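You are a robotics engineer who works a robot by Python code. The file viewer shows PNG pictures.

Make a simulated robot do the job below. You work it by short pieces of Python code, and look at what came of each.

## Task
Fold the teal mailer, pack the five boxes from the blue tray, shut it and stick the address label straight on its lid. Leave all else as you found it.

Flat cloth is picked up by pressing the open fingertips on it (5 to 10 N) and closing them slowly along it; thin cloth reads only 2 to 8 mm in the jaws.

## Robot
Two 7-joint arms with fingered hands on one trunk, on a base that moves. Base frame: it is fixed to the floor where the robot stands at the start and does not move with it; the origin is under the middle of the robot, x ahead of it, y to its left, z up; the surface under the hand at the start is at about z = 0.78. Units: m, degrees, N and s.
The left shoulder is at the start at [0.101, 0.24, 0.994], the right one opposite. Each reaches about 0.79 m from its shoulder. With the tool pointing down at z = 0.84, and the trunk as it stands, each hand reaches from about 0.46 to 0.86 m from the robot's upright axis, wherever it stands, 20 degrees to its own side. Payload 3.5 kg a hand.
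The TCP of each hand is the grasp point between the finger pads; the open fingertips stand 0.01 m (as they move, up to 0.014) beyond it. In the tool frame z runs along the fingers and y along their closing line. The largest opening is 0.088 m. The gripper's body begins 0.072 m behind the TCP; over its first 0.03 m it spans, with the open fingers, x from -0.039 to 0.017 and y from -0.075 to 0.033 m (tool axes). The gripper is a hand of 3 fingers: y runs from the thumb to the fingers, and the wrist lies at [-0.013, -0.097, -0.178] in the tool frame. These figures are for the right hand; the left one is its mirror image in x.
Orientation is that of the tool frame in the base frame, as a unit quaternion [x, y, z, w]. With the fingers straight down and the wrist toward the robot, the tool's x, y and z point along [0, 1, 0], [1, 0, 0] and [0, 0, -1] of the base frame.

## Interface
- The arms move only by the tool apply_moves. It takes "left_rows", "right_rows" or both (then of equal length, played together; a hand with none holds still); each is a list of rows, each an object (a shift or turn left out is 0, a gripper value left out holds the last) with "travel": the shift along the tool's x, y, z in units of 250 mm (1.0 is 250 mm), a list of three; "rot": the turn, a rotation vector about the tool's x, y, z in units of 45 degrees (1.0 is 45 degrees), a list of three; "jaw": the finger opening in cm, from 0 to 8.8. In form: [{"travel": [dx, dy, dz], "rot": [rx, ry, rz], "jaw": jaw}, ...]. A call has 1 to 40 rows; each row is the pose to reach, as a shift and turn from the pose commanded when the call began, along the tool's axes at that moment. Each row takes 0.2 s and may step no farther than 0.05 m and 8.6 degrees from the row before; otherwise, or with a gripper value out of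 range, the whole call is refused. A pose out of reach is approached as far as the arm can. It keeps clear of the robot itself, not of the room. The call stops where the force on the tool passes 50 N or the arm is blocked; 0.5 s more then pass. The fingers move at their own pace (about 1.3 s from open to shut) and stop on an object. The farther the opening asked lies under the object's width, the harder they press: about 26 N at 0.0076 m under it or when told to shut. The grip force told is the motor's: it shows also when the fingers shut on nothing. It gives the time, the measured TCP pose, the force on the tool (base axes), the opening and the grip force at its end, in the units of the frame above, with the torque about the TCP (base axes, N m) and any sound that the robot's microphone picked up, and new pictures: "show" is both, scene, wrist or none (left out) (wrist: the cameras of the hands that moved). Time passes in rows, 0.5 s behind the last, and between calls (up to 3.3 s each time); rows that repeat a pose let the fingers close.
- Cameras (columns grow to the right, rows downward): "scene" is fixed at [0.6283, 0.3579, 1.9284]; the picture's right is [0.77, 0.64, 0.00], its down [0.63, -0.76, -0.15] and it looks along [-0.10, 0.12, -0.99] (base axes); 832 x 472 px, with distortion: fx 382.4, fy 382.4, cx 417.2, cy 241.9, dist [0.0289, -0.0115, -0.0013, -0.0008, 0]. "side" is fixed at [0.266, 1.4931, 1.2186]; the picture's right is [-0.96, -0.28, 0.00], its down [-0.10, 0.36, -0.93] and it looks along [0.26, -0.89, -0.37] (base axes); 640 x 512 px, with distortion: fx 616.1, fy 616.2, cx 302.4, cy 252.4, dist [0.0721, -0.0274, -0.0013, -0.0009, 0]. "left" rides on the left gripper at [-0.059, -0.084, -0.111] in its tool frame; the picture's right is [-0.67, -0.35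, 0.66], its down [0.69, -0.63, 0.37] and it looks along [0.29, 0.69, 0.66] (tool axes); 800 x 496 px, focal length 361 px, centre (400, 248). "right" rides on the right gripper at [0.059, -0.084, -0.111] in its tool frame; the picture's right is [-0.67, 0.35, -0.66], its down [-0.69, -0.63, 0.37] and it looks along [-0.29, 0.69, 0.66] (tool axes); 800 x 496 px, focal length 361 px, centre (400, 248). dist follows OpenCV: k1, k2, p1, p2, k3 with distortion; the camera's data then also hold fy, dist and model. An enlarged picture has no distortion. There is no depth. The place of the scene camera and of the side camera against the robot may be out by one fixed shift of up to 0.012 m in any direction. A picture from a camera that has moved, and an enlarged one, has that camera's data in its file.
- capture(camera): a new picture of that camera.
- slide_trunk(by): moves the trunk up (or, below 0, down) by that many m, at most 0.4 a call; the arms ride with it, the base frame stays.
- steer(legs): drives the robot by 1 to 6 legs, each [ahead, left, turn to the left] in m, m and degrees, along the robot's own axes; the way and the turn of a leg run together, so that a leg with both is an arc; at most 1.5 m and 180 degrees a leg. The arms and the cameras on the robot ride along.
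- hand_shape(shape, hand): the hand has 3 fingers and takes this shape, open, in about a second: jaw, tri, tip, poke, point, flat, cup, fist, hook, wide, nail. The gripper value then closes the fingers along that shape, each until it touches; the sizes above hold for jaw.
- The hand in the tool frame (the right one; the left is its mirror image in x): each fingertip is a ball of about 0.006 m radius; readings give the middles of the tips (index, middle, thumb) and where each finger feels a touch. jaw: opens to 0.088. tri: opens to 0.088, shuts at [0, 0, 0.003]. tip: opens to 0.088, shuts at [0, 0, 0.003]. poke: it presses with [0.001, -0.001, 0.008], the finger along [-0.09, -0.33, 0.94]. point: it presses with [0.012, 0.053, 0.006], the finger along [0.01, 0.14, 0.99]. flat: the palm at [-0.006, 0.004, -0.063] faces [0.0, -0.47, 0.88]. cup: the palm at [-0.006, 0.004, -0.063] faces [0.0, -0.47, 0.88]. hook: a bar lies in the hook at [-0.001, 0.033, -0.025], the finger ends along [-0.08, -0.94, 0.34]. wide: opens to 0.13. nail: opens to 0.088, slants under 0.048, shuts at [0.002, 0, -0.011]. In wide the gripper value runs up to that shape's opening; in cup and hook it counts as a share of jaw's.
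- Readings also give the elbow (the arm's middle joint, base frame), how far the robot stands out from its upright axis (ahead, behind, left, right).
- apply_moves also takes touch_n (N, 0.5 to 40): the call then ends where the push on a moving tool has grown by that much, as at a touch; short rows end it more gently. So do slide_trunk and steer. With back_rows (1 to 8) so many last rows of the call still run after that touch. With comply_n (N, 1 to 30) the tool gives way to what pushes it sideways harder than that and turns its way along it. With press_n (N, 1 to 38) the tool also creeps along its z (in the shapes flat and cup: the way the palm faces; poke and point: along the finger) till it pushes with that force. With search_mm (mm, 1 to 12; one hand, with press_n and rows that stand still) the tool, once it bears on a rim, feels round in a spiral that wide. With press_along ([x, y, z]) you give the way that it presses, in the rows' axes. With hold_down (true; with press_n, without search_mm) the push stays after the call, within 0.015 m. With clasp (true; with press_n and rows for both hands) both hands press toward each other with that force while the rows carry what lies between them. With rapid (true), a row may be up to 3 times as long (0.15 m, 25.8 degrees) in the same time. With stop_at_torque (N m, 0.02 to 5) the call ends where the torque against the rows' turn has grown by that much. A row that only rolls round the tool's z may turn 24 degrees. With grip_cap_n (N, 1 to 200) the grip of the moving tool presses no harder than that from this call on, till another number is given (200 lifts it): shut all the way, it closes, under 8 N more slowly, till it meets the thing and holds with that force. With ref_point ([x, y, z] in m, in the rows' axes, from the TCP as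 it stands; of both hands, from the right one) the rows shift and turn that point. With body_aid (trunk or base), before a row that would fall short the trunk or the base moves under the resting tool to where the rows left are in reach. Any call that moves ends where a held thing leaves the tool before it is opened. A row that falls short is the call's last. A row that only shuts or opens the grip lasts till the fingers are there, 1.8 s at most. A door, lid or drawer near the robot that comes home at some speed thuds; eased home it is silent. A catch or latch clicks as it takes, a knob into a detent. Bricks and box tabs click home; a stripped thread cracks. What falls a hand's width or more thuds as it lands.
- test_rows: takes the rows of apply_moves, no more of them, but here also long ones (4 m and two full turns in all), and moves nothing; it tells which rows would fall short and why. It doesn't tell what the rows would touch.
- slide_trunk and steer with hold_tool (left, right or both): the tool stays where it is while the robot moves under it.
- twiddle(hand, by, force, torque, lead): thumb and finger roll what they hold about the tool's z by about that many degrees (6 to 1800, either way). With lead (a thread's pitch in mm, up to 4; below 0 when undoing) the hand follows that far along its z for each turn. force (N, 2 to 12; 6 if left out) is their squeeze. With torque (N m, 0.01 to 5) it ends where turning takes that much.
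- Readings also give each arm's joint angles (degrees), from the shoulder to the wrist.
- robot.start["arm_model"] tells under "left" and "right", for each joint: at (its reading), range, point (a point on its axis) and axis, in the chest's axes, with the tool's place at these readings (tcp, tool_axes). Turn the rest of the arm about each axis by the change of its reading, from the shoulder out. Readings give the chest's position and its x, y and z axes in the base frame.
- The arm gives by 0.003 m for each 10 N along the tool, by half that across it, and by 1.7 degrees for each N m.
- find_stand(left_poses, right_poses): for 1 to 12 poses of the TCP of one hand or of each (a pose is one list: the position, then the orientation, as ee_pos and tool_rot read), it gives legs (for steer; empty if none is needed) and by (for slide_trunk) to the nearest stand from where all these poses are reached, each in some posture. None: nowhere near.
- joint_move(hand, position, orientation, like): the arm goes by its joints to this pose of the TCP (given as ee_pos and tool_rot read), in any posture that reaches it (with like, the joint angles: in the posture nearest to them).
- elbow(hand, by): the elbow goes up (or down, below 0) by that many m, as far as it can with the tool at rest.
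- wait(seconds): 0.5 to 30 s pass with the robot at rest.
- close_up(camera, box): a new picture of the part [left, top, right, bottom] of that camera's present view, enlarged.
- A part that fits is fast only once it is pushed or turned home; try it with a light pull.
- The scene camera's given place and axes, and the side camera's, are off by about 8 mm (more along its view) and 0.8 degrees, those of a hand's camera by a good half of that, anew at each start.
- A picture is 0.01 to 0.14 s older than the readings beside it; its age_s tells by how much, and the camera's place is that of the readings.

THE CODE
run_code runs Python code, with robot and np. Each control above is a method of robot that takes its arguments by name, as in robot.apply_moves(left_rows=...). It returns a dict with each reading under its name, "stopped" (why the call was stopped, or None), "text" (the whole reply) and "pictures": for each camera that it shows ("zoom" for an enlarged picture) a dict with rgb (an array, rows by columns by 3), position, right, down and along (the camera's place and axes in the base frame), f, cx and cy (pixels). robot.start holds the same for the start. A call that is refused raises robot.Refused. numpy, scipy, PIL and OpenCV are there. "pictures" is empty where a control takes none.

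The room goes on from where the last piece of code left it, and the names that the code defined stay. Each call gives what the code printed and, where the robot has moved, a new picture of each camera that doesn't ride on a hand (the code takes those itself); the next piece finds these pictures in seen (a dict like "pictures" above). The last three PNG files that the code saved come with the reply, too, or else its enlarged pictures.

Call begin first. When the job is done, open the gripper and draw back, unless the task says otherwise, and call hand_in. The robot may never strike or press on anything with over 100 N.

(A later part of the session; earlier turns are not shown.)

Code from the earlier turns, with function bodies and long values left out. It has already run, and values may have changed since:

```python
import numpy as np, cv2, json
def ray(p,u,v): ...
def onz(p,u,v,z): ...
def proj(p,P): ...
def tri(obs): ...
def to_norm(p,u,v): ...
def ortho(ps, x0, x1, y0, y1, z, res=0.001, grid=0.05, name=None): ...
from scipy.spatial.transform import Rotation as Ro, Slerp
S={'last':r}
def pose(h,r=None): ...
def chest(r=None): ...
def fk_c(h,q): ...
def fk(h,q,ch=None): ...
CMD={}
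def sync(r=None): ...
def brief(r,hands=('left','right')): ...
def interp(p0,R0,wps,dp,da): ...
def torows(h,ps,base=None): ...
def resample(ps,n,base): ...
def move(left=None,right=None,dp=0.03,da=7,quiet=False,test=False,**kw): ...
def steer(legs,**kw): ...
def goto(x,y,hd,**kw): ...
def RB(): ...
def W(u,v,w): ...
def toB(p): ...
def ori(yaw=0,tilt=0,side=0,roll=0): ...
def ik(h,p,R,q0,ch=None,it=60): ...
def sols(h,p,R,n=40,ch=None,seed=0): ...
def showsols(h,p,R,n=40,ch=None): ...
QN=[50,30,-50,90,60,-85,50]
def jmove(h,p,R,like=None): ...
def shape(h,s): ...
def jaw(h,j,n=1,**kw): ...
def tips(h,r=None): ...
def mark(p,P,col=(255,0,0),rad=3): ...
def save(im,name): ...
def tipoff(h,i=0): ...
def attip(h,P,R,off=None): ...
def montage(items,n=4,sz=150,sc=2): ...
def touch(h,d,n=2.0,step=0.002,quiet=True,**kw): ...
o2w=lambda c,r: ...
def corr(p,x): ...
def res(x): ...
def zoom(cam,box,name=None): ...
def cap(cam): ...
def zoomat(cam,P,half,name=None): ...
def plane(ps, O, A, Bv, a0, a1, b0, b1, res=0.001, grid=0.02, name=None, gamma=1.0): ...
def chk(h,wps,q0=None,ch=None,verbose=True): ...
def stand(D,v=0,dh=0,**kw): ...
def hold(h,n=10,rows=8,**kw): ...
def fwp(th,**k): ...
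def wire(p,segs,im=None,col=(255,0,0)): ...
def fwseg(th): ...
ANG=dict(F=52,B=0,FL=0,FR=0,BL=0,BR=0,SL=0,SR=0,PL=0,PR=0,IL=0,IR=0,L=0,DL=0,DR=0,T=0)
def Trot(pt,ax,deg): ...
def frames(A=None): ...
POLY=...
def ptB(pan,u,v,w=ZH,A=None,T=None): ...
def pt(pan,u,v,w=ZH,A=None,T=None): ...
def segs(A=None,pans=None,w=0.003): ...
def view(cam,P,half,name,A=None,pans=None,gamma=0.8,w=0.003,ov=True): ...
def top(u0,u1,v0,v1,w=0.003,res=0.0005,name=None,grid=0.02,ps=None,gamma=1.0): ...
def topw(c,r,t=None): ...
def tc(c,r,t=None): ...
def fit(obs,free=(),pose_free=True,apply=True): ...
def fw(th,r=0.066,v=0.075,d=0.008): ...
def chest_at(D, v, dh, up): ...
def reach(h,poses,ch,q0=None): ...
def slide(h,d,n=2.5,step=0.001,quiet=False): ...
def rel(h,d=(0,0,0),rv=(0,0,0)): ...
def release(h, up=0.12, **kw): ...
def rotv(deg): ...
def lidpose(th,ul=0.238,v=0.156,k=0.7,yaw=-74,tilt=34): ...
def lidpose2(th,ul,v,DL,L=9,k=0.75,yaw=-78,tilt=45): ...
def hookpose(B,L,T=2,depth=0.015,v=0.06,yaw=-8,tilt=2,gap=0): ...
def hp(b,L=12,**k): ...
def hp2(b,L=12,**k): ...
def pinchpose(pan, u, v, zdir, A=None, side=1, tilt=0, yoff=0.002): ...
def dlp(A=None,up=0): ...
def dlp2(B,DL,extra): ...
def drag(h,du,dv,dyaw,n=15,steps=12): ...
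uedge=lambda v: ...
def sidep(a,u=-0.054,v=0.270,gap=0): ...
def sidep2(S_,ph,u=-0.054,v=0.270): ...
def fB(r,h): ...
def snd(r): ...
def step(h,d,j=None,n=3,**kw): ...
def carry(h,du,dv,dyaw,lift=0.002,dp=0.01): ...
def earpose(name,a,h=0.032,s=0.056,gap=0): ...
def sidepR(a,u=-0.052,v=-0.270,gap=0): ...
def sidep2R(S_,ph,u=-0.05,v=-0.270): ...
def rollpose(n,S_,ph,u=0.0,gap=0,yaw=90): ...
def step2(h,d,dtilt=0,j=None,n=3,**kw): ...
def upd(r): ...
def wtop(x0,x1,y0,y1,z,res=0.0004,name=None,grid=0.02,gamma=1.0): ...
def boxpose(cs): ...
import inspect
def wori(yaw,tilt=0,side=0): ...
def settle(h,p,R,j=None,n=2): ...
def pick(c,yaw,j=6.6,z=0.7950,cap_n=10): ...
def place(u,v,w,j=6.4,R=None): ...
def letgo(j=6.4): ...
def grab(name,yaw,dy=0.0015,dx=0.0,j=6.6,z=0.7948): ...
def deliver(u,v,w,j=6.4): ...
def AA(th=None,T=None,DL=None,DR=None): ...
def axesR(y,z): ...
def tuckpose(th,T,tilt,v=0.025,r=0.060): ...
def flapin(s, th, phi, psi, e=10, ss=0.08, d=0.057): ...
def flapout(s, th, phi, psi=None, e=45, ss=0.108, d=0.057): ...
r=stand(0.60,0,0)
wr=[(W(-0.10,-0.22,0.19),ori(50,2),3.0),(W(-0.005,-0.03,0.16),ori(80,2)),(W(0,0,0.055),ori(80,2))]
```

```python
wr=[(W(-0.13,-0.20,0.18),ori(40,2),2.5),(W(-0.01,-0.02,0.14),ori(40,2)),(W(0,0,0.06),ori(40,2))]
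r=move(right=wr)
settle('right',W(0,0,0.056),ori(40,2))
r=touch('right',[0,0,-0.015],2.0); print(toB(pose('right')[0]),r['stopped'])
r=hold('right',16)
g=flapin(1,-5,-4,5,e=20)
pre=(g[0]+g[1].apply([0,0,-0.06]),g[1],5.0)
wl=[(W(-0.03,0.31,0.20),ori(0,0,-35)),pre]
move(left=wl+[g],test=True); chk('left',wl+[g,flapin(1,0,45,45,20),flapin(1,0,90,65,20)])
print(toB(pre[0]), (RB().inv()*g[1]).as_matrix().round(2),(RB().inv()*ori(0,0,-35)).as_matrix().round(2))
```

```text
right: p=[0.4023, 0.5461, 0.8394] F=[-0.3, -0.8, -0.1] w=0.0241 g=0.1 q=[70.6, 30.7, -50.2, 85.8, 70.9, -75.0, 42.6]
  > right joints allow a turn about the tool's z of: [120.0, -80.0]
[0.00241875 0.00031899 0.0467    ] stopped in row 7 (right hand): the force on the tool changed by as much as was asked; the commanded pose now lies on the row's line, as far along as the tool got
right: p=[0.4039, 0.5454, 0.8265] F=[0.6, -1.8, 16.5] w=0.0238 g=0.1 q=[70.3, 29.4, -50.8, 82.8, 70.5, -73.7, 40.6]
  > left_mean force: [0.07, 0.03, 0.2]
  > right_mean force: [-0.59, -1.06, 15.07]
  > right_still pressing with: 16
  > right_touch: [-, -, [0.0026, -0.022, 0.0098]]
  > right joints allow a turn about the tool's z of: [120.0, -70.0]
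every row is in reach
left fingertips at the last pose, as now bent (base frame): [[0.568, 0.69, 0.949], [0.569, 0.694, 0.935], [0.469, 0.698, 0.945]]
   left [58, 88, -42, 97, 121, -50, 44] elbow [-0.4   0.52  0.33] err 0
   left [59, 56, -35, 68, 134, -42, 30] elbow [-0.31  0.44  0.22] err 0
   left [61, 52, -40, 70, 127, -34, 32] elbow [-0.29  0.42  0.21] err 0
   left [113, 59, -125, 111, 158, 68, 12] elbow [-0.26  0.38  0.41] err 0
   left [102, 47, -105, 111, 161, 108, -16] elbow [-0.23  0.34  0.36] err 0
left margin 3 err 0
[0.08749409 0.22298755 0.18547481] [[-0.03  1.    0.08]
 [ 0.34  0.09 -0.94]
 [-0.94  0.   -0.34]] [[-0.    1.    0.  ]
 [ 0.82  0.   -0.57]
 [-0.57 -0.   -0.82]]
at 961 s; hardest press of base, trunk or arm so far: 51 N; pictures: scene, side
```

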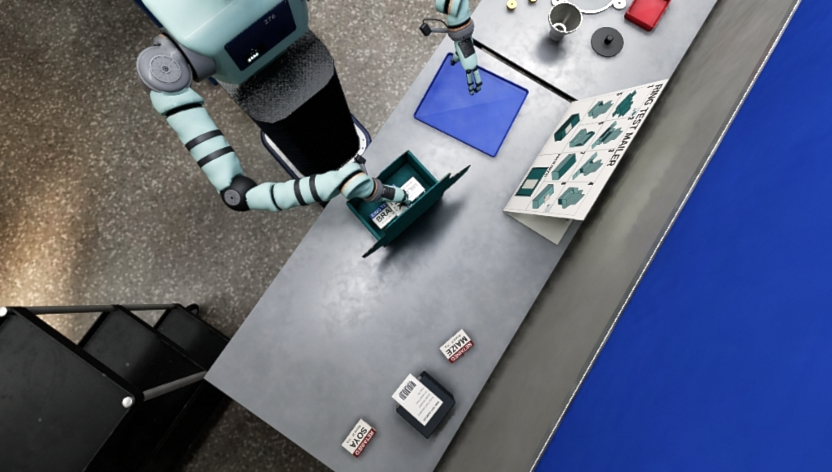

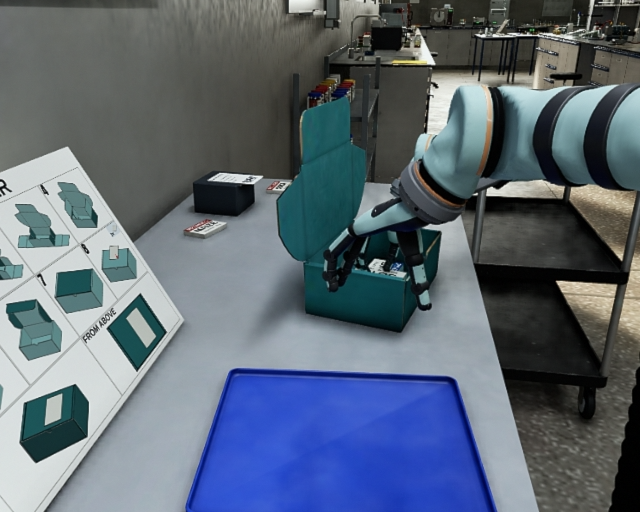

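```python
r=move(left=wl)
def flappath(s):
    return [flapin(s,th,ph,ps,20) for th,ph,ps in ((-5,-4,10),(0,5,22),(2,18,30),(1,32,38),(-1,45,46),(-3,60,53),(-3,75,60),(-3,90,67))]
move(left=[g]+flappath(1),test=True); chk('left',[g]+flappath(1))
view('scene',W(0.02,0.1,0.15),0.2,'b.png',ov=True,pans=['DL','L'])
view('left',W(0.08,0.15,0.16),0.1,'a.png',ov=True,pans=['DL','L'])
```

```text
left: p=[0.521, 0.7499, 0.9655] F=[-0.5, 0.4, 0.7] w=0.05 g=0.2 q=[58.2, 56.7, -33.4, 70.5, 132.2, -42.1, 31.7]
  > right_still pressing with: 16
  > right_touch: [-, -, [0.0032, -0.0225, 0.0098]]
  > left joints allow a turn about the tool's z of: [50.0, -90.0]
every row is in reach
left fingertips at the last pose, as now bent (base frame): [[0.465, 0.673, 0.952], [0.461, 0.676, 0.939], [0.431, 0.62, 0.947]]
   left [60, 52, -39, 71, 125, -35, 34] elbow [-0.29  0.42  0.21] err 0
   left [61, 56, -45, 77, 117, -24, 43] elbow [-0.3   0.43  0.22] err 0
   left [54, 57, -40, 92, 53, -25, 107] elbow [-0.32  0.44  0.2 ] err 0
   left [46, 50, -28, 101, 37, -41, 122] elbow [-0.34  0.43  0.16] err 0
   left [42, 43, -24, 107, 27, -56, 132] elbow [-0.35  0.41  0.13] err 0
   left [41, 35, -22, 111, 20, -69, 140] elbow [-0.35  0.38  0.1 ] err 0
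   left [41, 28, -23, 112, 13, -80, 145] elbow [-0.34  0.34  0.08] err 0
   left [41, 20, -24, 112, 6, -89, 150] elbow [-0.34  0.3   0.07] err 0
   left [43, 13, -25, 109, -2, -97, 155] elbow [-0.34  0.26  0.07] err 0
left margin 17 err 0
at 965 s; hardest press of base, trunk or arm so far: 51 N; pictures: scene, side, b.png, a.png
```

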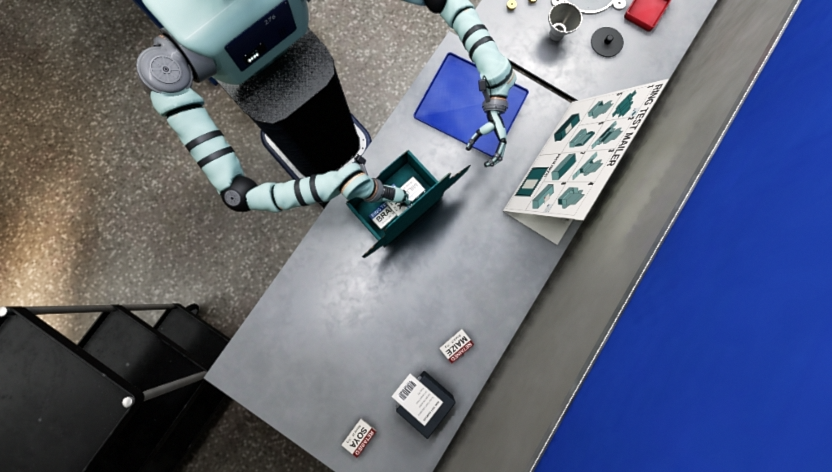

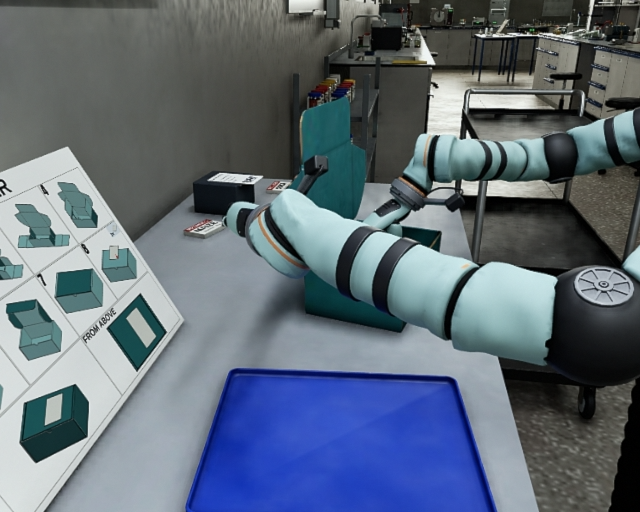

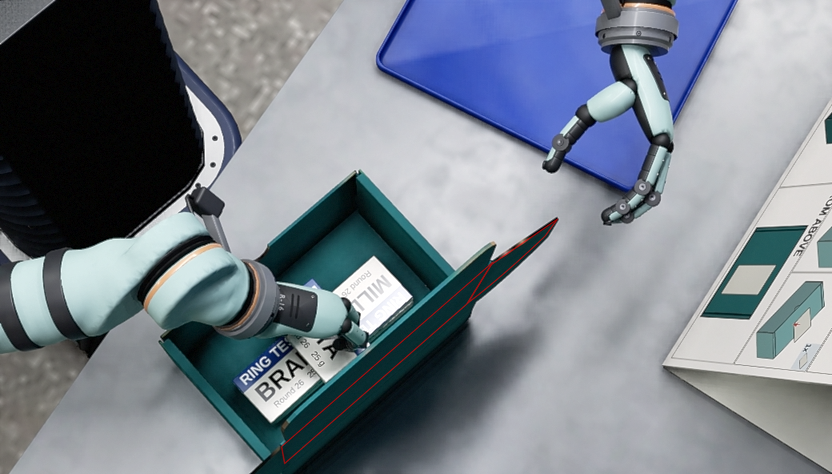

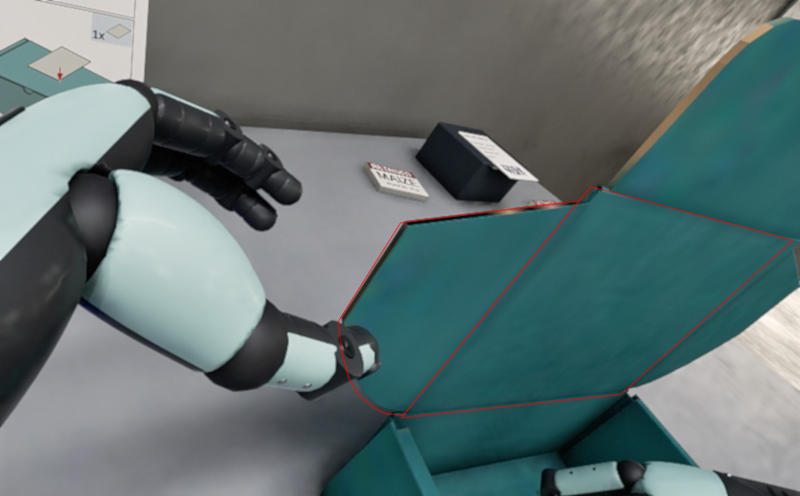

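```python
settle('left',pre[0],pre[1])
r=move(left=g,dp=0.01); settle('left',*g)
r=jaw('left',0,2,grip_cap_n=200); brief(r,('left',))
fp=flappath(1)
for w in fp[:5]:
    r=move(left=w,dp=0.004,da=3,quiet=True); print(fB(r,'left'),r['left_width'],r['stopped'])
    if np.linalg.norm(r['left_wrist_force'])>22: break
brief(r)
view('scene',W(0.02,0.1,0.15),0.2,'b.png',A=AA(-1,DL=45),pans=['DL','L','F'])
view('left',W(0.06,0.12,0.14),0.1,'a.png',A=AA(-1,DL=45),pans=['DL','L'])
```

```text
left: p=[0.5195, 0.6985, 0.9448] F=[-0.4, 0.4, -0.1] w=0.05 g=0.1 q=[60.7, 52.8, -39.8, 72.2, 125.3, -33.5, 34.7]
  > right_still pressing with: 16
  > right_touch: [-, -, [0.0035, -0.0225, 0.0111]]
  > left joints allow a turn about the tool's z of: [60.0, -90.0]
left: p=[0.5186, 0.6953, 0.9433] F=[-0.1, -1.9, -0.3] w=0.0001 g=26.3 q=[60.1, 52.3, -39.1, 72.3, 125.4, -33.5, 33.4]
  > left_mean force: [-0.13, -0.23, 0.15]
  > left_touch: [[-0.0056, 0.0007, 0.0027], [0.0109, -0.0011, 0.0035], [0.0009, -0.0028, 0.0022]]
  > right_mean force: [0.32, -0.59, 15.35]
  > right_still pressing with: 16
  > right_touch: [-, -, [0.0032, -0.0226, 0.0103]]
  > left joints allow a turn about the tool's z of: [60.0, -90.0]
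[-0.9 -3.8 -0.2] 0.0001 None
[ 0.2 -4.2  0.3] 0.0001 None
[ 0.2 -2.   0.4] 0.0001 None
[ 1.6  1.2 -0.2] 0.0001 None
[ 1.8  2.6 -1.1] 0.0001 None
left: p=[0.4667, 0.6897, 0.9463] F=[2.1, 2.3, -1.1] w=0.0001 g=26.4 q=[113.4, 58.5, -125.5, 112.2, 158.4, 69.8, 11.0]
right: p=[0.4039, 0.5461, 0.8266] F=[-2.6, 0.6, 16.3] w=0.0272 g=0.1 q=[69.8, 29.3, -50.8, 82.8, 70.1, -73.1, 40.5]
  > left_touch: [[-0.0046, 0.0001, 0.0031], [0.0092, -0.0013, 0.0038], [0.0003, -0.0031, 0.0023]]
  > right_still pressing with: 16
  > right_touch: [-, -, [0.0035, -0.0221, 0.0089]]
  > left joints allow a turn about the tool's z of: [270.0, 0.0]
at 977 s; hardest press of base, trunk or arm so far: 51 N; pictures: scene, side, b.png, a.png
```

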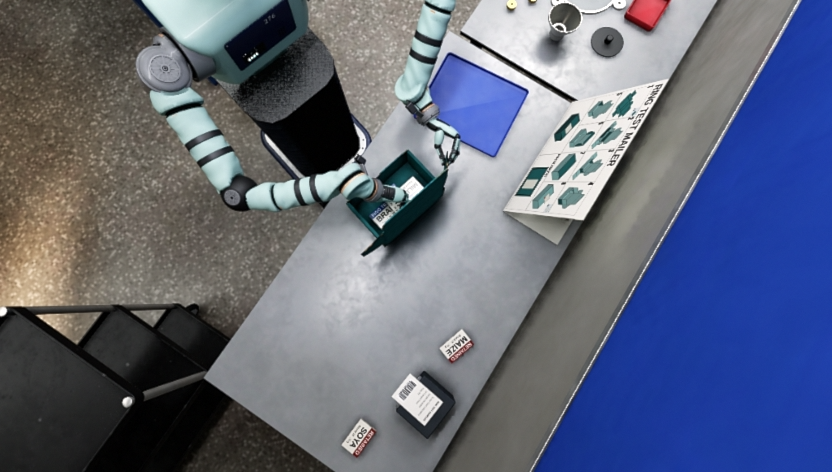

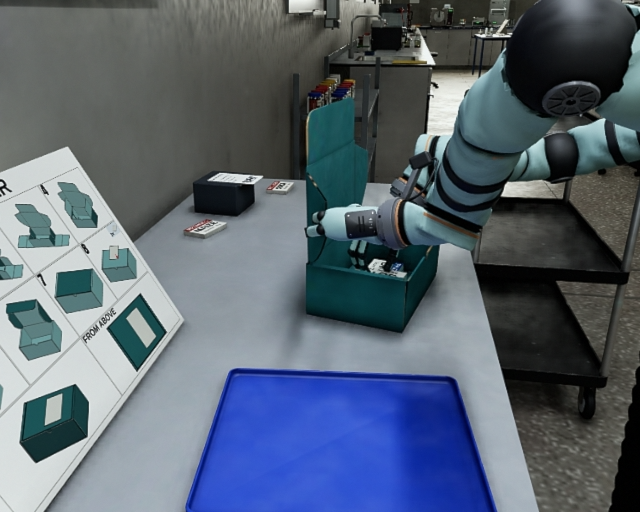

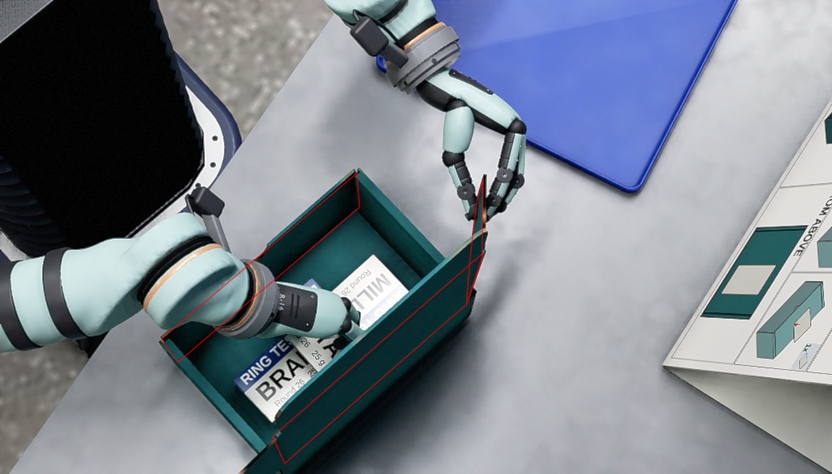

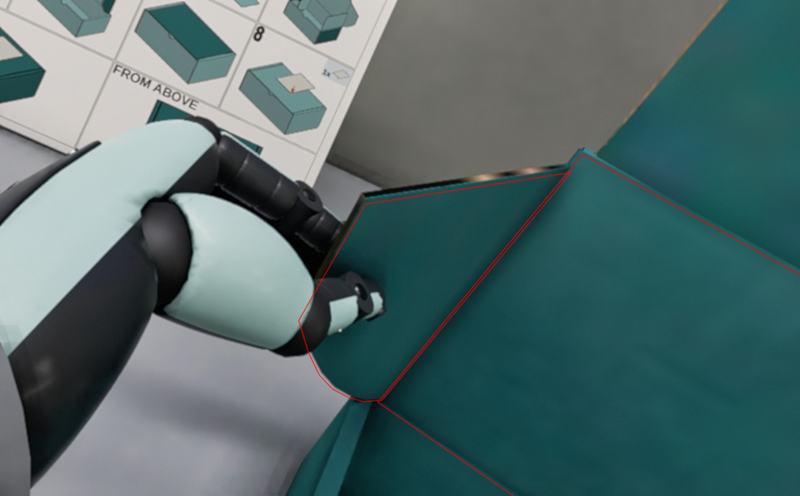

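```python
t=move(left=fp[5:],test=True)
if 'every row' in t['text']:
    for w in fp[5:]:
        r=move(left=w,dp=0.004,da=3,quiet=True); print(fB(r,'left'),r['left_width'],r['stopped'])
        if np.linalg.norm(r['left_wrist_force'])>15: break
    brief(r)
    view('scene',W(0.02,0.1,0.15),0.2,'b.png',A=AA(-3,DL=90),pans=['DL','L','F'])
    view('left',W(0.06,0.11,0.12),0.08,'a.png',A=AA(-3,DL=90),pans=['DL','L'])
```

```text
every row is in reach
left fingertips at the last pose, as now bent (base frame): [[0.451, 0.651, 0.952], [0.447, 0.654, 0.939], [0.443, 0.644, 0.947]]
[-0.2  3.  -2.5] 0.0001 None
[ 1.3  4.3 -0.5] 0.0001 None
[ 3.1  5.5 -4.5] 0.0001 None
left: p=[0.4471, 0.6526, 0.9468] F=[3.9, 5.0, -4.5] w=0.0001 g=25.6 q=[106.9, 45.4, -108.7, 110.7, 164.0, 110.0, -13.1]
right: p=[0.4055, 0.5452, 0.8268] F=[0.5, -2.0, 17.8] w=0.0241 g=0.1 q=[70.3, 29.7, -50.7, 83.4, 70.5, -73.8, 40.9]
  > left_touch: [[-0.0052, 0.0005, 0.0042], [0.0082, -0.0012, 0.006], [0.0001, -0.0033, 0.0011]]
  > right_still pressing with: 16
  > right_touch: [-, -, [0.0011, -0.0231, 0.0106]]
  > left joints allow a turn about the tool's z of: [240.0, -170.0]
at 981 s; hardest press of base, trunk or arm so far: 51 N; pictures: scene, side, b.png, a.png
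```

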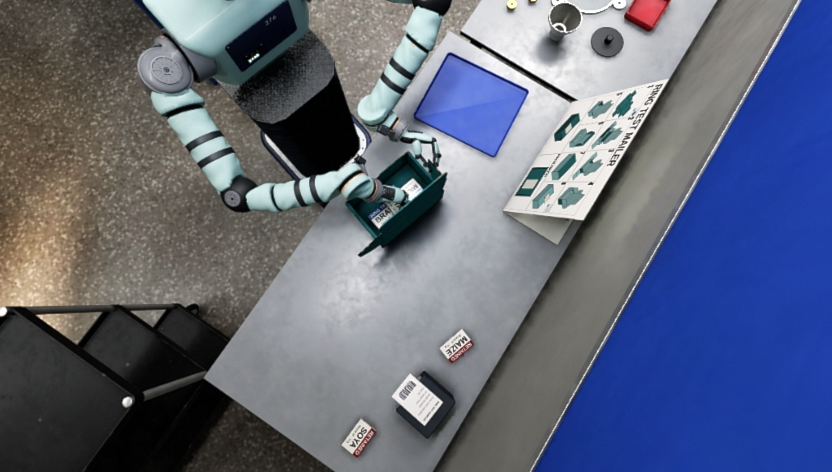

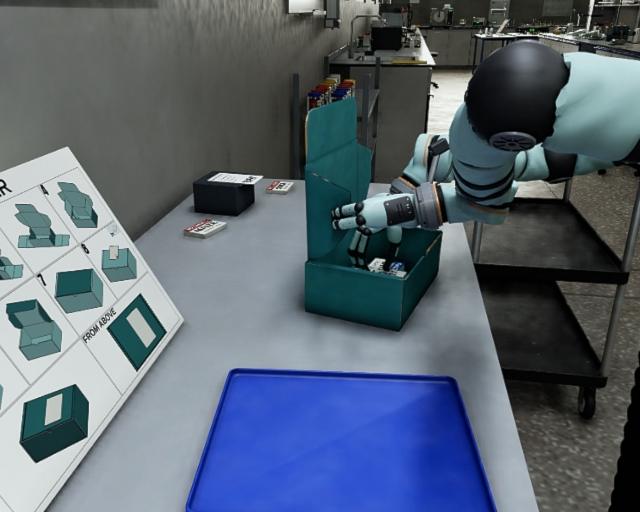

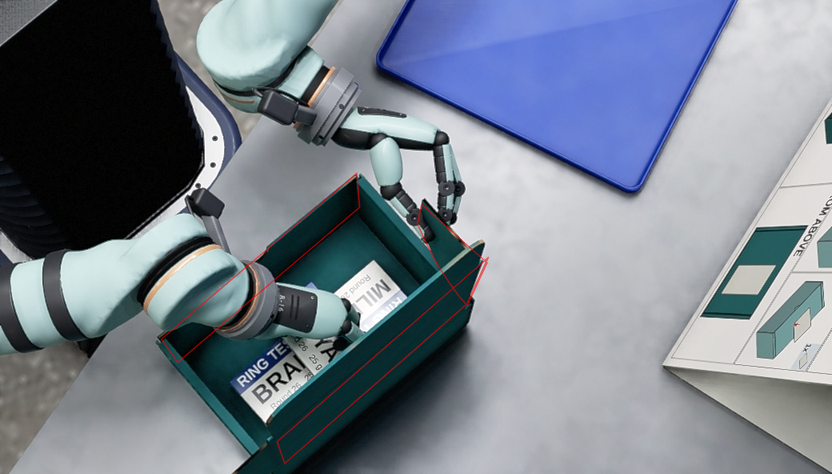

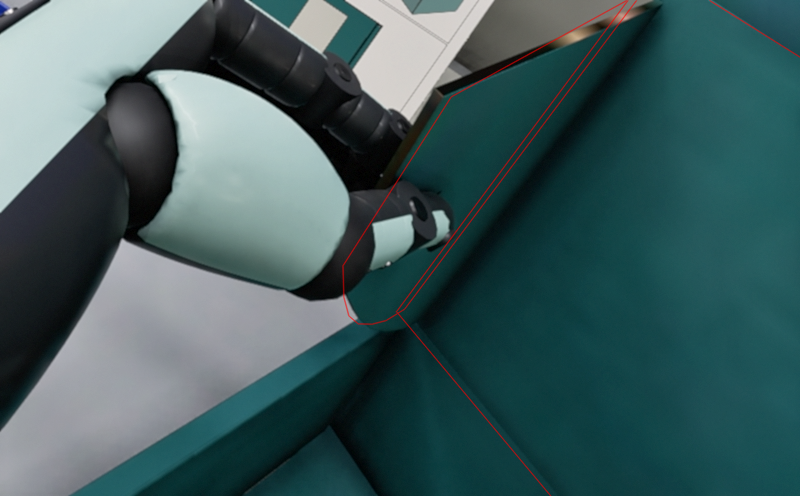

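```python
for w in (flapin(1,-1,78,62,20),flapin(1,-1,66,56,20),flapin(1,-2,56,52,20)):
    r=move(left=w,dp=0.004,da=3,quiet=True); print(fB(r,'left'),r['left_ft_torque'])
r=jaw('left',4.5,2)
p,R=CMD['left']
r=move(left=[(p+R.apply([0,0,-0.06]),R)],dp=0.01)
release('right',0.10)
r=move(right=[(W(-0.13,-0.20,0.18),ori(40,2))])
view('scene',W(0.02,0.0,0.15),0.22,'b.png',A=AA(-3,DL=52),pans=['DL','L','F','DR','T'])
top(-0.12,0.16,-0.2,0.2,0.085,0.0005,'a.png')
```

```text
[ 0.8  0.9 -1.3] [0.0, -0.03, 0.06]
[ 2.  -0.1 -3.4] [0.01, -0.02, 0.03]
[ 1.1 -0.6 -2.2] [-0.02, -0.01, 0.01]
left: p=[0.4209, 0.7221, 0.9665] F=[0.1, -0.1, 0.1] w=0.0439 g=0.0 q=[95.1, 71.6, -98.9, 126.8, 157.5, 84.8, -15.1]
  > right_still pressing with: 16
  > right_touch: [-, -, [0.0016, -0.0209, 0.0088]]
  > left joints allow a turn about the tool's z of: [260.0, 0.0]
!! off right [ 0.001   0.0016 -0.0074] 0.2
right: p=[0.2446, 0.3657, 0.959] F=[0.0, 0.3, -0.6] w=0.024 g=0.1 q=[54.8, 76.6, -27.7, 127.2, 101.6, -79.8, 44.3]
  > right joints allow a turn about the tool's z of: [80.0, -90.0]
at 993 s; hardest press of base, trunk or arm so far: 51 N; pictures: scene, side, b.png, a.png
```

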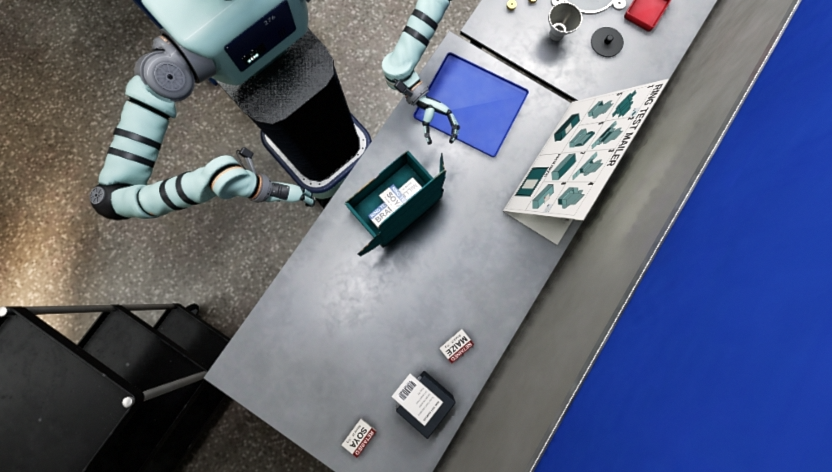

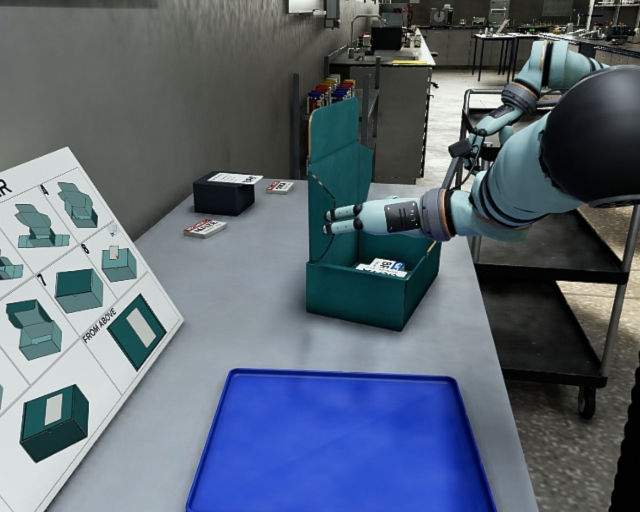

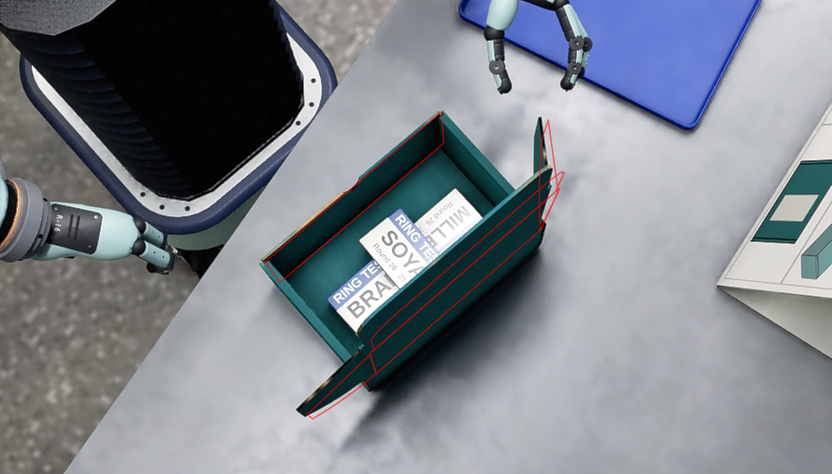

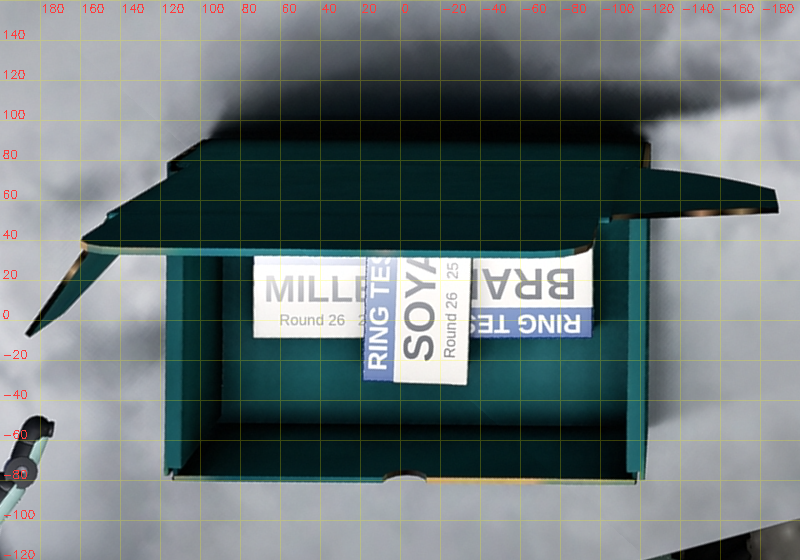

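```python
ANG['DL']=50
fit([(tc(173,476),'F',(-159.5,116,3)),(tc(636,479),'F',(-159.5,-116,3)),(tc(165,470),'SL',(-78,202.5,0)),(tc(646,474),'SR',(-78,-202.5,0)),(tc(29,336),'DL',(277,181,3)),(tc(778,212),'DR',(277,-181,3)),(tc(106,215),'L',(310,108,3)),(tc(610,219),'DR',(303,-108,3))],free=['L','DL','DR','F'])
p,R=CMD['left']; r=move(left=[(p+RB().apply([-0.02,0.06,0.06]),R)])
view('side',W(0.02,0,0.15),0.22,'a.png')
view('scene',W(0.02,0.0,0.15),0.22,'b.png')
tgt=(W(-0.13,0.22,0.20),ori(-40,2))
chk('left',[tgt]); move(left=[tgt],test=True)
```

```text
shift [ 1.2 -3.2 -0.4] hd -8.62 {'L': np.float64(3.5), 'DL': np.float64(53.5), 'DR': np.float64(1.5), 'F': np.float64(86.4)} res [-0.1  0.2 -0.4  0.2  0.1 -0.7 -0.1 -0.2  0.2  2.1  0.7 -0.5 -0.8 -1.
  0.4  0. ]
left: p=[0.4089, 0.7835, 1.0269] F=[-0.7, -0.5, 0.2] w=0.0439 g=0.1 q=[133.9, 82.1, -137.5, 132.9, 164.2, 69.5, 2.4]
  > left joints allow a turn about the tool's z of: [330.0, 0.0]
   left [149, 88, -141, 125, 110, -30, 19] elbow [-0.4   0.47  0.49] err 0
left margin 3 err 0.0288
left hand would fall short: row 6, 7, 8, 9, 10, 11, 12, 13, 14, 15, 16 (row 6: joint 3, 5 at its end (1 is at the shoulder); short by 0.007 m and 7.0 degrees; another posture of the arm reaches the last pose; with body_aid the robot looks for a place from which the rows are in reach)
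left fingertips at the last pose, as now bent (base frame): [[0.324, 0.756, 0.978], [0.335, 0.766, 0.978], [0.29, 0.802, 0.977]]
at 995 s; hardest press of base, trunk or arm so far: 51 N; pictures: scene, side, a.png, b.png
```

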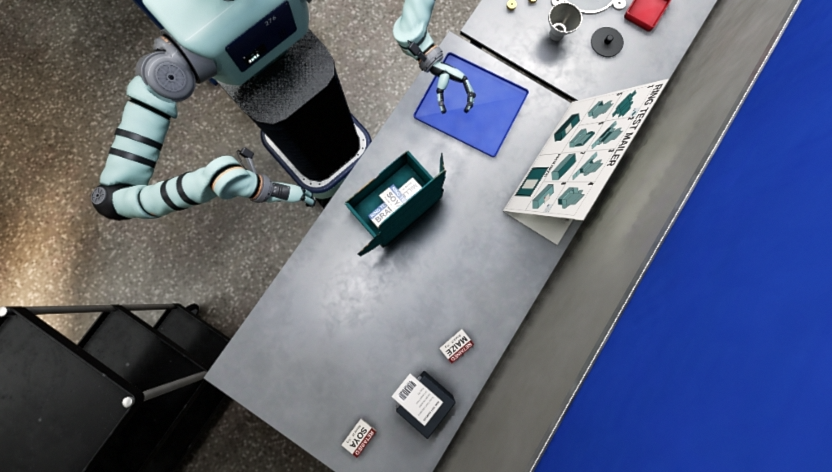

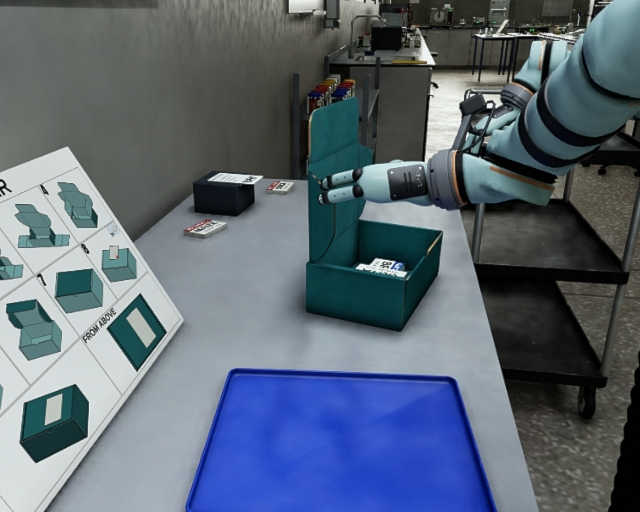

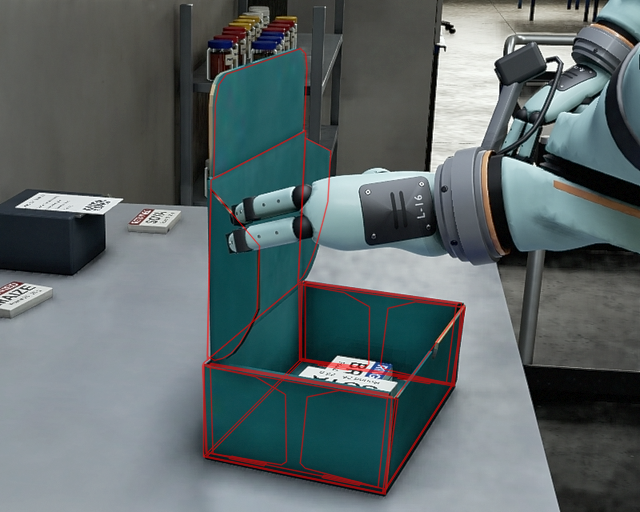

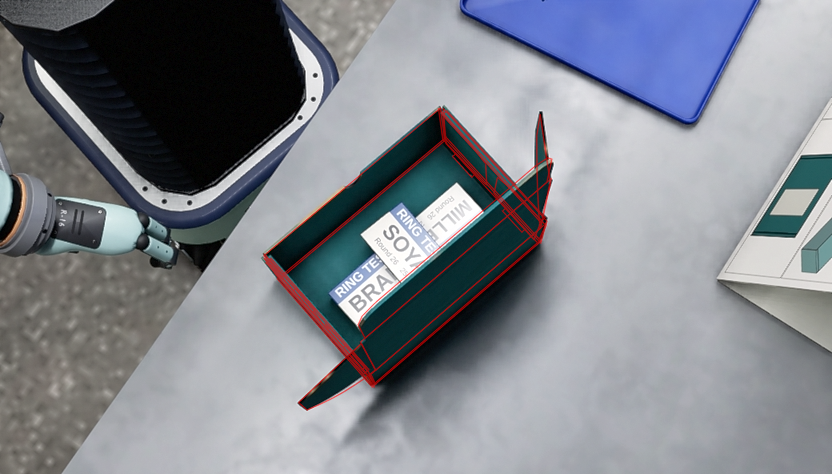

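```python
def jcheck(h,p,R,like=None):
    q0=np.array(S['last'][h+'_joint angles']); q,e=ik(h,p,R,like if like is not None else QN,it=150); print('target',q.round(),e)
    for f in np.linspace(0,1,9):
        o=fk(h,q0+(q-q0)*f); print('  tcp',toB(o[0]).round(2),'wrist',toB(o[2][5]).round(2),'elbow',toB(o[2][3]).round(2))
    return q
tg=(W(-0.09,0.30,0.24),ori(-30,2))
q=jcheck('left',*tg,like=[60,80,-40,110,100,-70,30])
```

```text
target [ 63.  92. -34. 112. 116. -73.  30.] 0
  tcp [-0.03  0.24  0.25] wrist [-0.23  0.27  0.3 ] elbow [-0.36  0.46  0.47]
  tcp [-0.04  0.17  0.27] wrist [-0.21  0.26  0.31] elbow [-0.36  0.46  0.45]
  tcp [-0.05  0.12  0.29] wrist [-0.2   0.26  0.31] elbow [-0.36  0.47  0.43]
  tcp [-0.08  0.1   0.29] wrist [-0.19  0.26  0.33] elbow [-0.36  0.48  0.41]
  tcp [-0.09  0.1   0.29] wrist [-0.18  0.27  0.34] elbow [-0.36  0.49  0.4 ]
  tcp [-0.1   0.12  0.28] wrist [-0.17  0.29  0.36] elbow [-0.37  0.49  0.38]
  tcp [-0.1   0.16  0.26] wrist [-0.17  0.31  0.37] elbow [-0.38  0.5   0.37]
  tcp [-0.1   0.22  0.24] wrist [-0.17  0.34  0.39] elbow [-0.4   0.51  0.36]
  tcp [-0.09  0.3   0.24] wrist [-0.17  0.36  0.41] elbow [-0.41  0.51  0.36]
at 995 s; hardest press of base, trunk or arm so far: 51 N; pictures: none, as the robot has not moved
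```

```python
p,R=CMD['left']; w=(p+RB().apply([-0.005,0.07,0.0]),R)
t=move(left=[w],test=True)
if 'every row' in t['text']: move(left=[w])
tg=(W(-0.09,0.32,0.24),ori(-30,2))
q=jcheck('left',*tg,like=[60,80,-40,110,100,-70,30])
r=jmove('left',*tg,like=q)
```

```text
every row is in reach
left fingertips at the last pose, as now bent (base frame): [[0.438, 0.87, 1.031], [0.434, 0.874, 1.017], [0.395, 0.833, 1.027]]
left: p=[0.4145, 0.8524, 1.0283] F=[0.0, -0.7, -0.1] w=0.0439 g=0.0 q=[131.8, 98.0, -137.1, 130.2, 164.5, 53.9, -1.8]
  > left joints allow a turn about the tool's z of: [330.0, 0.0]
target [ 60.  94. -33. 110. 119. -71.  25.] 0
  tcp [-0.04  0.31  0.25] wrist [-0.24  0.34  0.3 ] elbow [-0.43  0.5   0.44]
  tcp [-0.04  0.25  0.27] wrist [-0.22  0.33  0.31] elbow [-0.42  0.5   0.43]
  tcp [-0.05  0.21  0.29] wrist [-0.2   0.33  0.32] elbow [-0.41  0.5   0.42]
  tcp [-0.06  0.18  0.29] wrist [-0.19  0.33  0.34] elbow [-0.41  0.5   0.41]
  tcp [-0.08  0.17  0.28] wrist [-0.18  0.33  0.35] elbow [-0.41  0.5   0.4 ]
  tcp [-0.09  0.19  0.27] wrist [-0.18  0.34  0.37] elbow [-0.41  0.51  0.39]
  tcp [-0.09  0.21  0.25] wrist [-0.17  0.35  0.38] elbow [-0.41  0.51  0.38]
  tcp [-0.09  0.26  0.24] wrist [-0.17  0.36  0.4 ] elbow [-0.41  0.51  0.37]
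  tcp [-0.09  0.32  0.24] wrist [-0.17  0.38  0.41] elbow [-0.42  0.52  0.36]
left target q [ 60.  94. -33. 110. 119. -71.  25.] 0
left: p=[0.3635, 0.8716, 1.0199] F=[0.0, -0.9, 0.1] w=0.044 g=0.1 q=[61.6, 95.7, -33.9, 110.5, 119.2, -70.7, 25.0]
at 999 s; hardest press of base, trunk or arm so far: 51 N; pictures: scene, side
```

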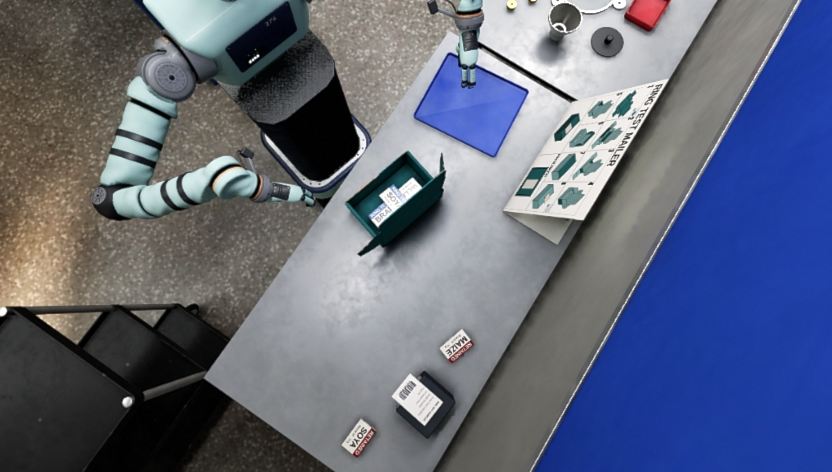

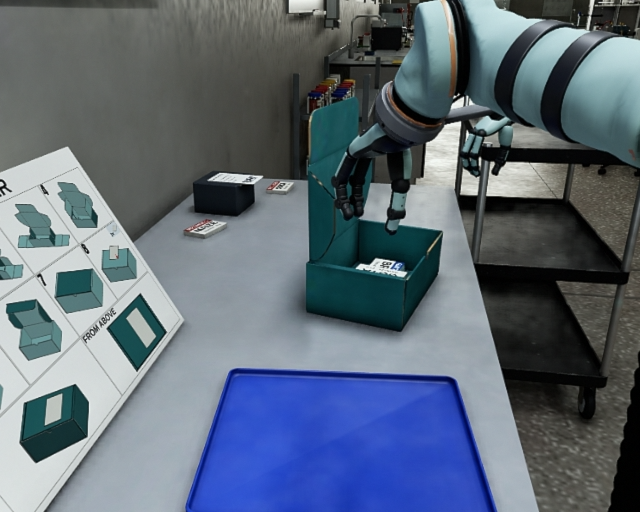

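```python
sync()
r=move(left=[(W(-0.13,0.16,0.20),ori(-40,2),2.5),(W(-0.03,0.02,0.15),ori(-40,2)),(W(0,0,0.06),ori(-40,2))])
settle('left',W(0,0,0.056),ori(-40,2))
r=touch('left',[0,0,-0.015],2.0); print(toB(pose('left')[0]),r['stopped'])
r=hold('left',20)
g=flapin(-1,1,0,5,e=20)
pre=(g[0]+g[1].apply([0,0,-0.06]),g[1],5.0)
wr=[(W(-0.03,-0.31,0.20),ori(0,0,35)),pre]
r=move(right=wr)
def flappath(s):
    return [flapin(s,th,ph,ps,20) for th,ph,ps in ((1,0,10),(3,8,22),(3,20,30),(1,32,38),(0,45,46),(-1,60,53),(-2,75,60),(-2,89,67))]
r=upd(robot.elbow(hand='right',by=-0.06)); brief(r,('right',)); print(toB(np.array(r['right_elbow'])))
move(right=[g]+flappath(-1),test=True); chk('right',[g]+flappath(-1))
view('scene',W(0.02,-0.1,0.15),0.2,'b.png',ov=True,pans=['DR','L'])
view('right',W(0.08,-0.15,0.16),0.1,'a.png',ov=True,pans=['DR','L'])
```

```text
left: p=[0.4056, 0.5443, 0.8415] F=[-0.1, -0.1, -0.5] w=0.0235 g=0.0 q=[74.9, 33.8, -56.7, 85.0, 73.4, -69.6, 43.3]
  > left joints allow a turn about the tool's z of: [70.0, -120.0]
[ 0.00013997 -0.00243917  0.0467    ] stopped in row 7 (left hand): the force on the tool changed by as much as was asked; the commanded pose now lies on the row's line, as far along as the tool got
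left: p=[0.4036, 0.5399, 0.8255] F=[-1.0, 2.7, 19.3] w=0.0252 g=0.0 q=[73.9, 32.1, -57.3, 82.5, 72.5, -67.7, 41.1]
  > left_mean force: [-0.96, 1.73, 17.58]
  > left_still pressing with: 20
  > left_touch: [-, -, [-0.0026, -0.022, 0.0098]]
  > right_mean force: [0.06, -0.11, -0.01]
  > left joints allow a turn about the tool's z of: [70.0, -120.0]
right: p=[0.4465, 0.3108, 0.9702] F=[0.1, 0.2, 0.1] w=0.0504 g=0.0 q=[51.6, 50.6, -17.7, 74.5, 116.8, -50.4, 42.6]
  > left_still pressing with: 20
  > left_touch: [-, -, [-0.003, -0.022, 0.0108]]
  > right joints allow a turn about the tool's z of: [100.0, -60.0]
right: p=[0.446, 0.311, 0.97] F=[0.0, 0.0, -0.3] w=0.0504 g=0.2 q=[51.3, 26.4, 16.4, 74.5, 94.4, -81.2, 51.1]
  > left_still pressing with: 20
  > left_touch: [-, -, [-0.0027, -0.0221, 0.0107]]
[-0.30169897 -0.34305003  0.1254    ]
every row is in reach
right fingertips at the last pose, as now bent (base frame): [[0.426, 0.401, 0.953], [0.421, 0.4, 0.94], [0.408, 0.462, 0.948]]
   right [51, 20, 13, 74, 87, -75, 50] elbow [-0.3  -0.31  0.11] err 0
   right [49, 19, 13, 80, 80, -72, 55] elbow [-0.31 -0.31  0.1 ] err 0
   right [43, 14, 11, 93, 61, -67, 69] elbow [-0.34 -0.29  0.07] err 0
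   right [40, 10, 10, 101, 47, -67, 78] elbow [-0.35 -0.27  0.06] err 0
   right [38, 3, 10, 106, 32, -68, 86] elbow [-0.37 -0.24  0.05] err 0
   right [36, -4, 8, 110, 17, -68, 91] elbow [-0.38 -0.2   0.04] err 0
   right [35, -11, 6, 112, 2, -68, 96] elbow [-0.39 -0.17  0.05] err 0
   right [35, -18, 4, 111, -13, -66, 102] elbow [-0.41 -0.13  0.05] err 0
   right [36, -20, -1, 107, -27, -68, 115] elbow [-0.41 -0.12  0.06] err 0
right margin 3 err 0
at 1013 s; hardest press of base, trunk or arm so far: 51 N; pictures: scene, side, b.png, a.png
```

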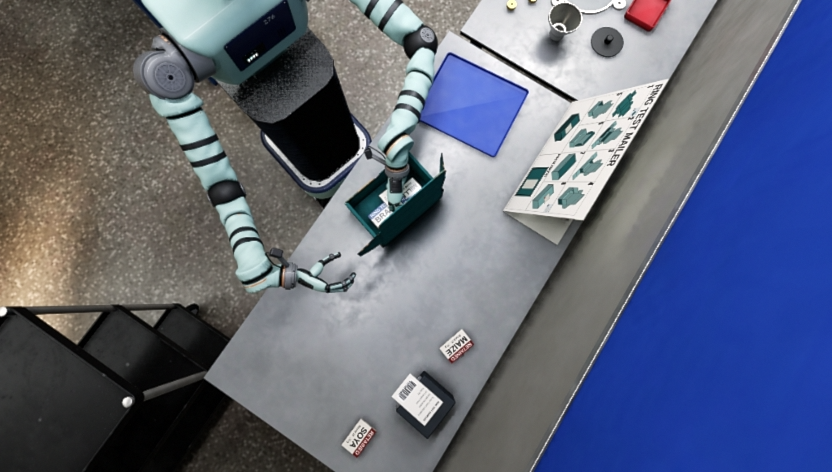

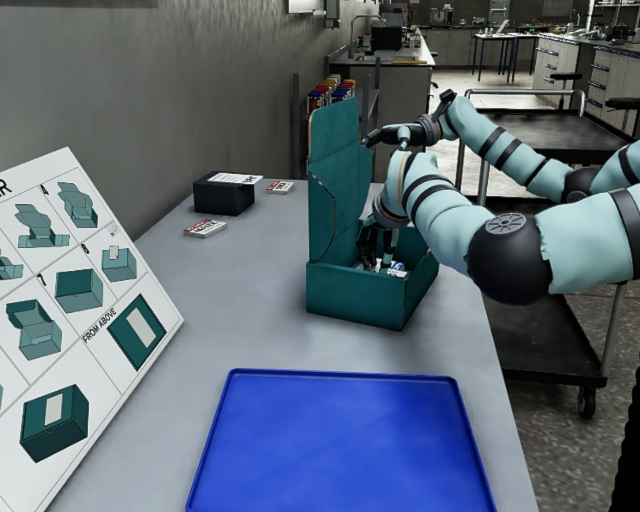

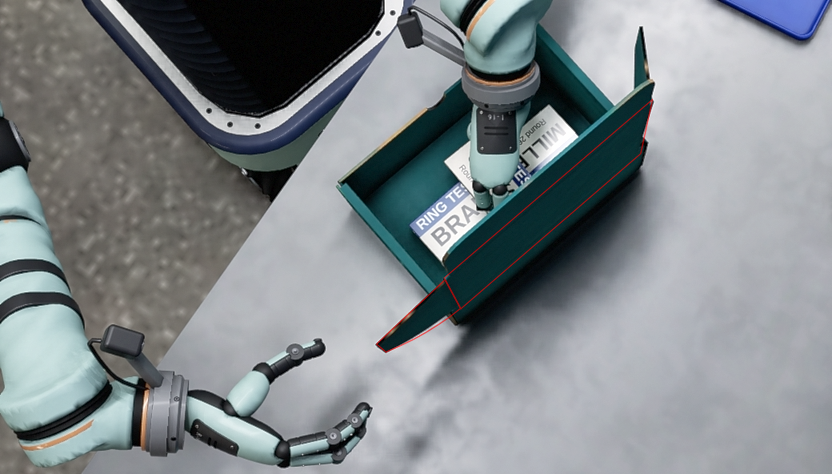

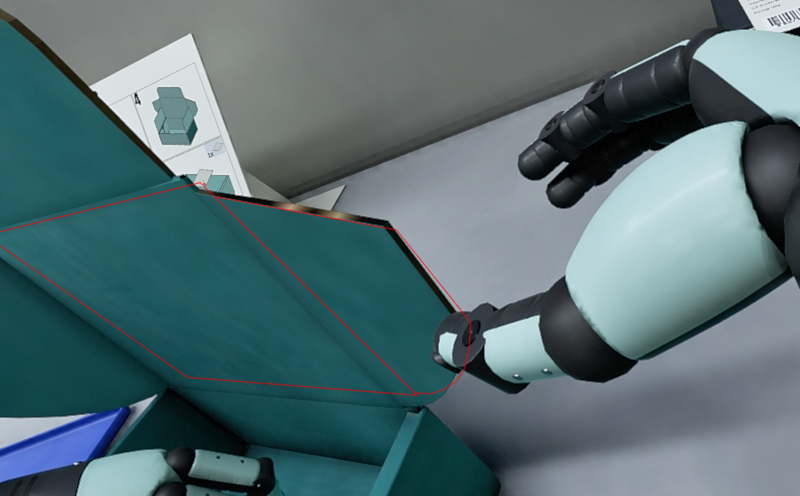

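```python
settle('right',pre[0],pre[1])
r=move(right=g,dp=0.01,quiet=True); settle('right',*g)
r=jaw('right',0,2,grip_cap_n=200); brief(r,('right',))
fp=flappath(-1)
for w in fp[:6]:
    r=move(right=w,dp=0.004,da=3,quiet=True); print(fB(r,'right'),r['right_ft_torque'],r['stopped'])
    if np.linalg.norm(r['right_wrist_force'])>22: break
brief(r)
view('scene',W(0.02,-0.05,0.15),0.2,'b.png',A=AA(-1,DR=60),pans=['DR','L','F'])
view('right',W(0.06,-0.12,0.14),0.1,'a.png',A=AA(-1,DR=60),pans=['DR','L'])
```

```text
right: p=[0.4591, 0.3662, 0.9456] F=[-0.1, 2.8, -0.8] w=0.0 g=26.1 q=[50.7, 20.6, 12.4, 75.7, 87.8, -74.9, 49.9]
  > left_mean force: [0.4, 0.28, 20.08]
  > left_still pressing with: 20
  > left_touch: [-, -, [-0.0024, -0.0214, 0.0097]]
  > right_mean force: [-0.16, 0.4, -0.13]
  > right_touch: [[0.005, 0.0003, 0.0033], [-0.0075, 0.0009, 0.0011], [-0.0001, -0.0029, 0.0018]]
  > right joints allow a turn about the tool's z of: [100.0, -60.0]
[-1.2  5.1 -0.6] [0.04, 0.06, 0.01] None
[ 0.4  2.9 -1.1] [0.04, 0.01, 0.03] None
[2.1 1.  0. ] [-0.01, -0.07, -0.02] None
[ 0.9 -3.2 -0.6] [-0.06, -0.05, 0.02] None
[ 0.3 -2.  -0.6] [0.0, 0.0, -0.04] None
[ 1.5 -2.9  0.1] [-0.05, -0.02, -0.03] None
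left: p=[0.4052, 0.5397, 0.8262] F=[0.5, 1.2, 17.6] w=0.0264 g=0.0 q=[73.9, 32.1, -57.3, 82.6, 72.3, -67.7, 41.2]
right: p=[0.4127, 0.3981, 0.9481] F=[1.0, -3.1, 0.1] w=0.0 g=26.2 q=[35.3, 9.4, -9.0, 113.3, 7.0, -76.0, 123.1]
  > left_still pressing with: 20
  > left_touch: [-, -, [-0.0029, -0.0218, 0.0085]]
  > right_touch: [[0.0053, -0.0006, 0.0034], [-0.0111, -0.0004, 0.001], [-0.0003, -0.0033, 0.002]]
  > right joints allow a turn about the tool's z of: [40.0, -320.0]
at 1026 s; hardest press of base, trunk or arm so far: 51 N; pictures: scene, side, b.png, a.png
```

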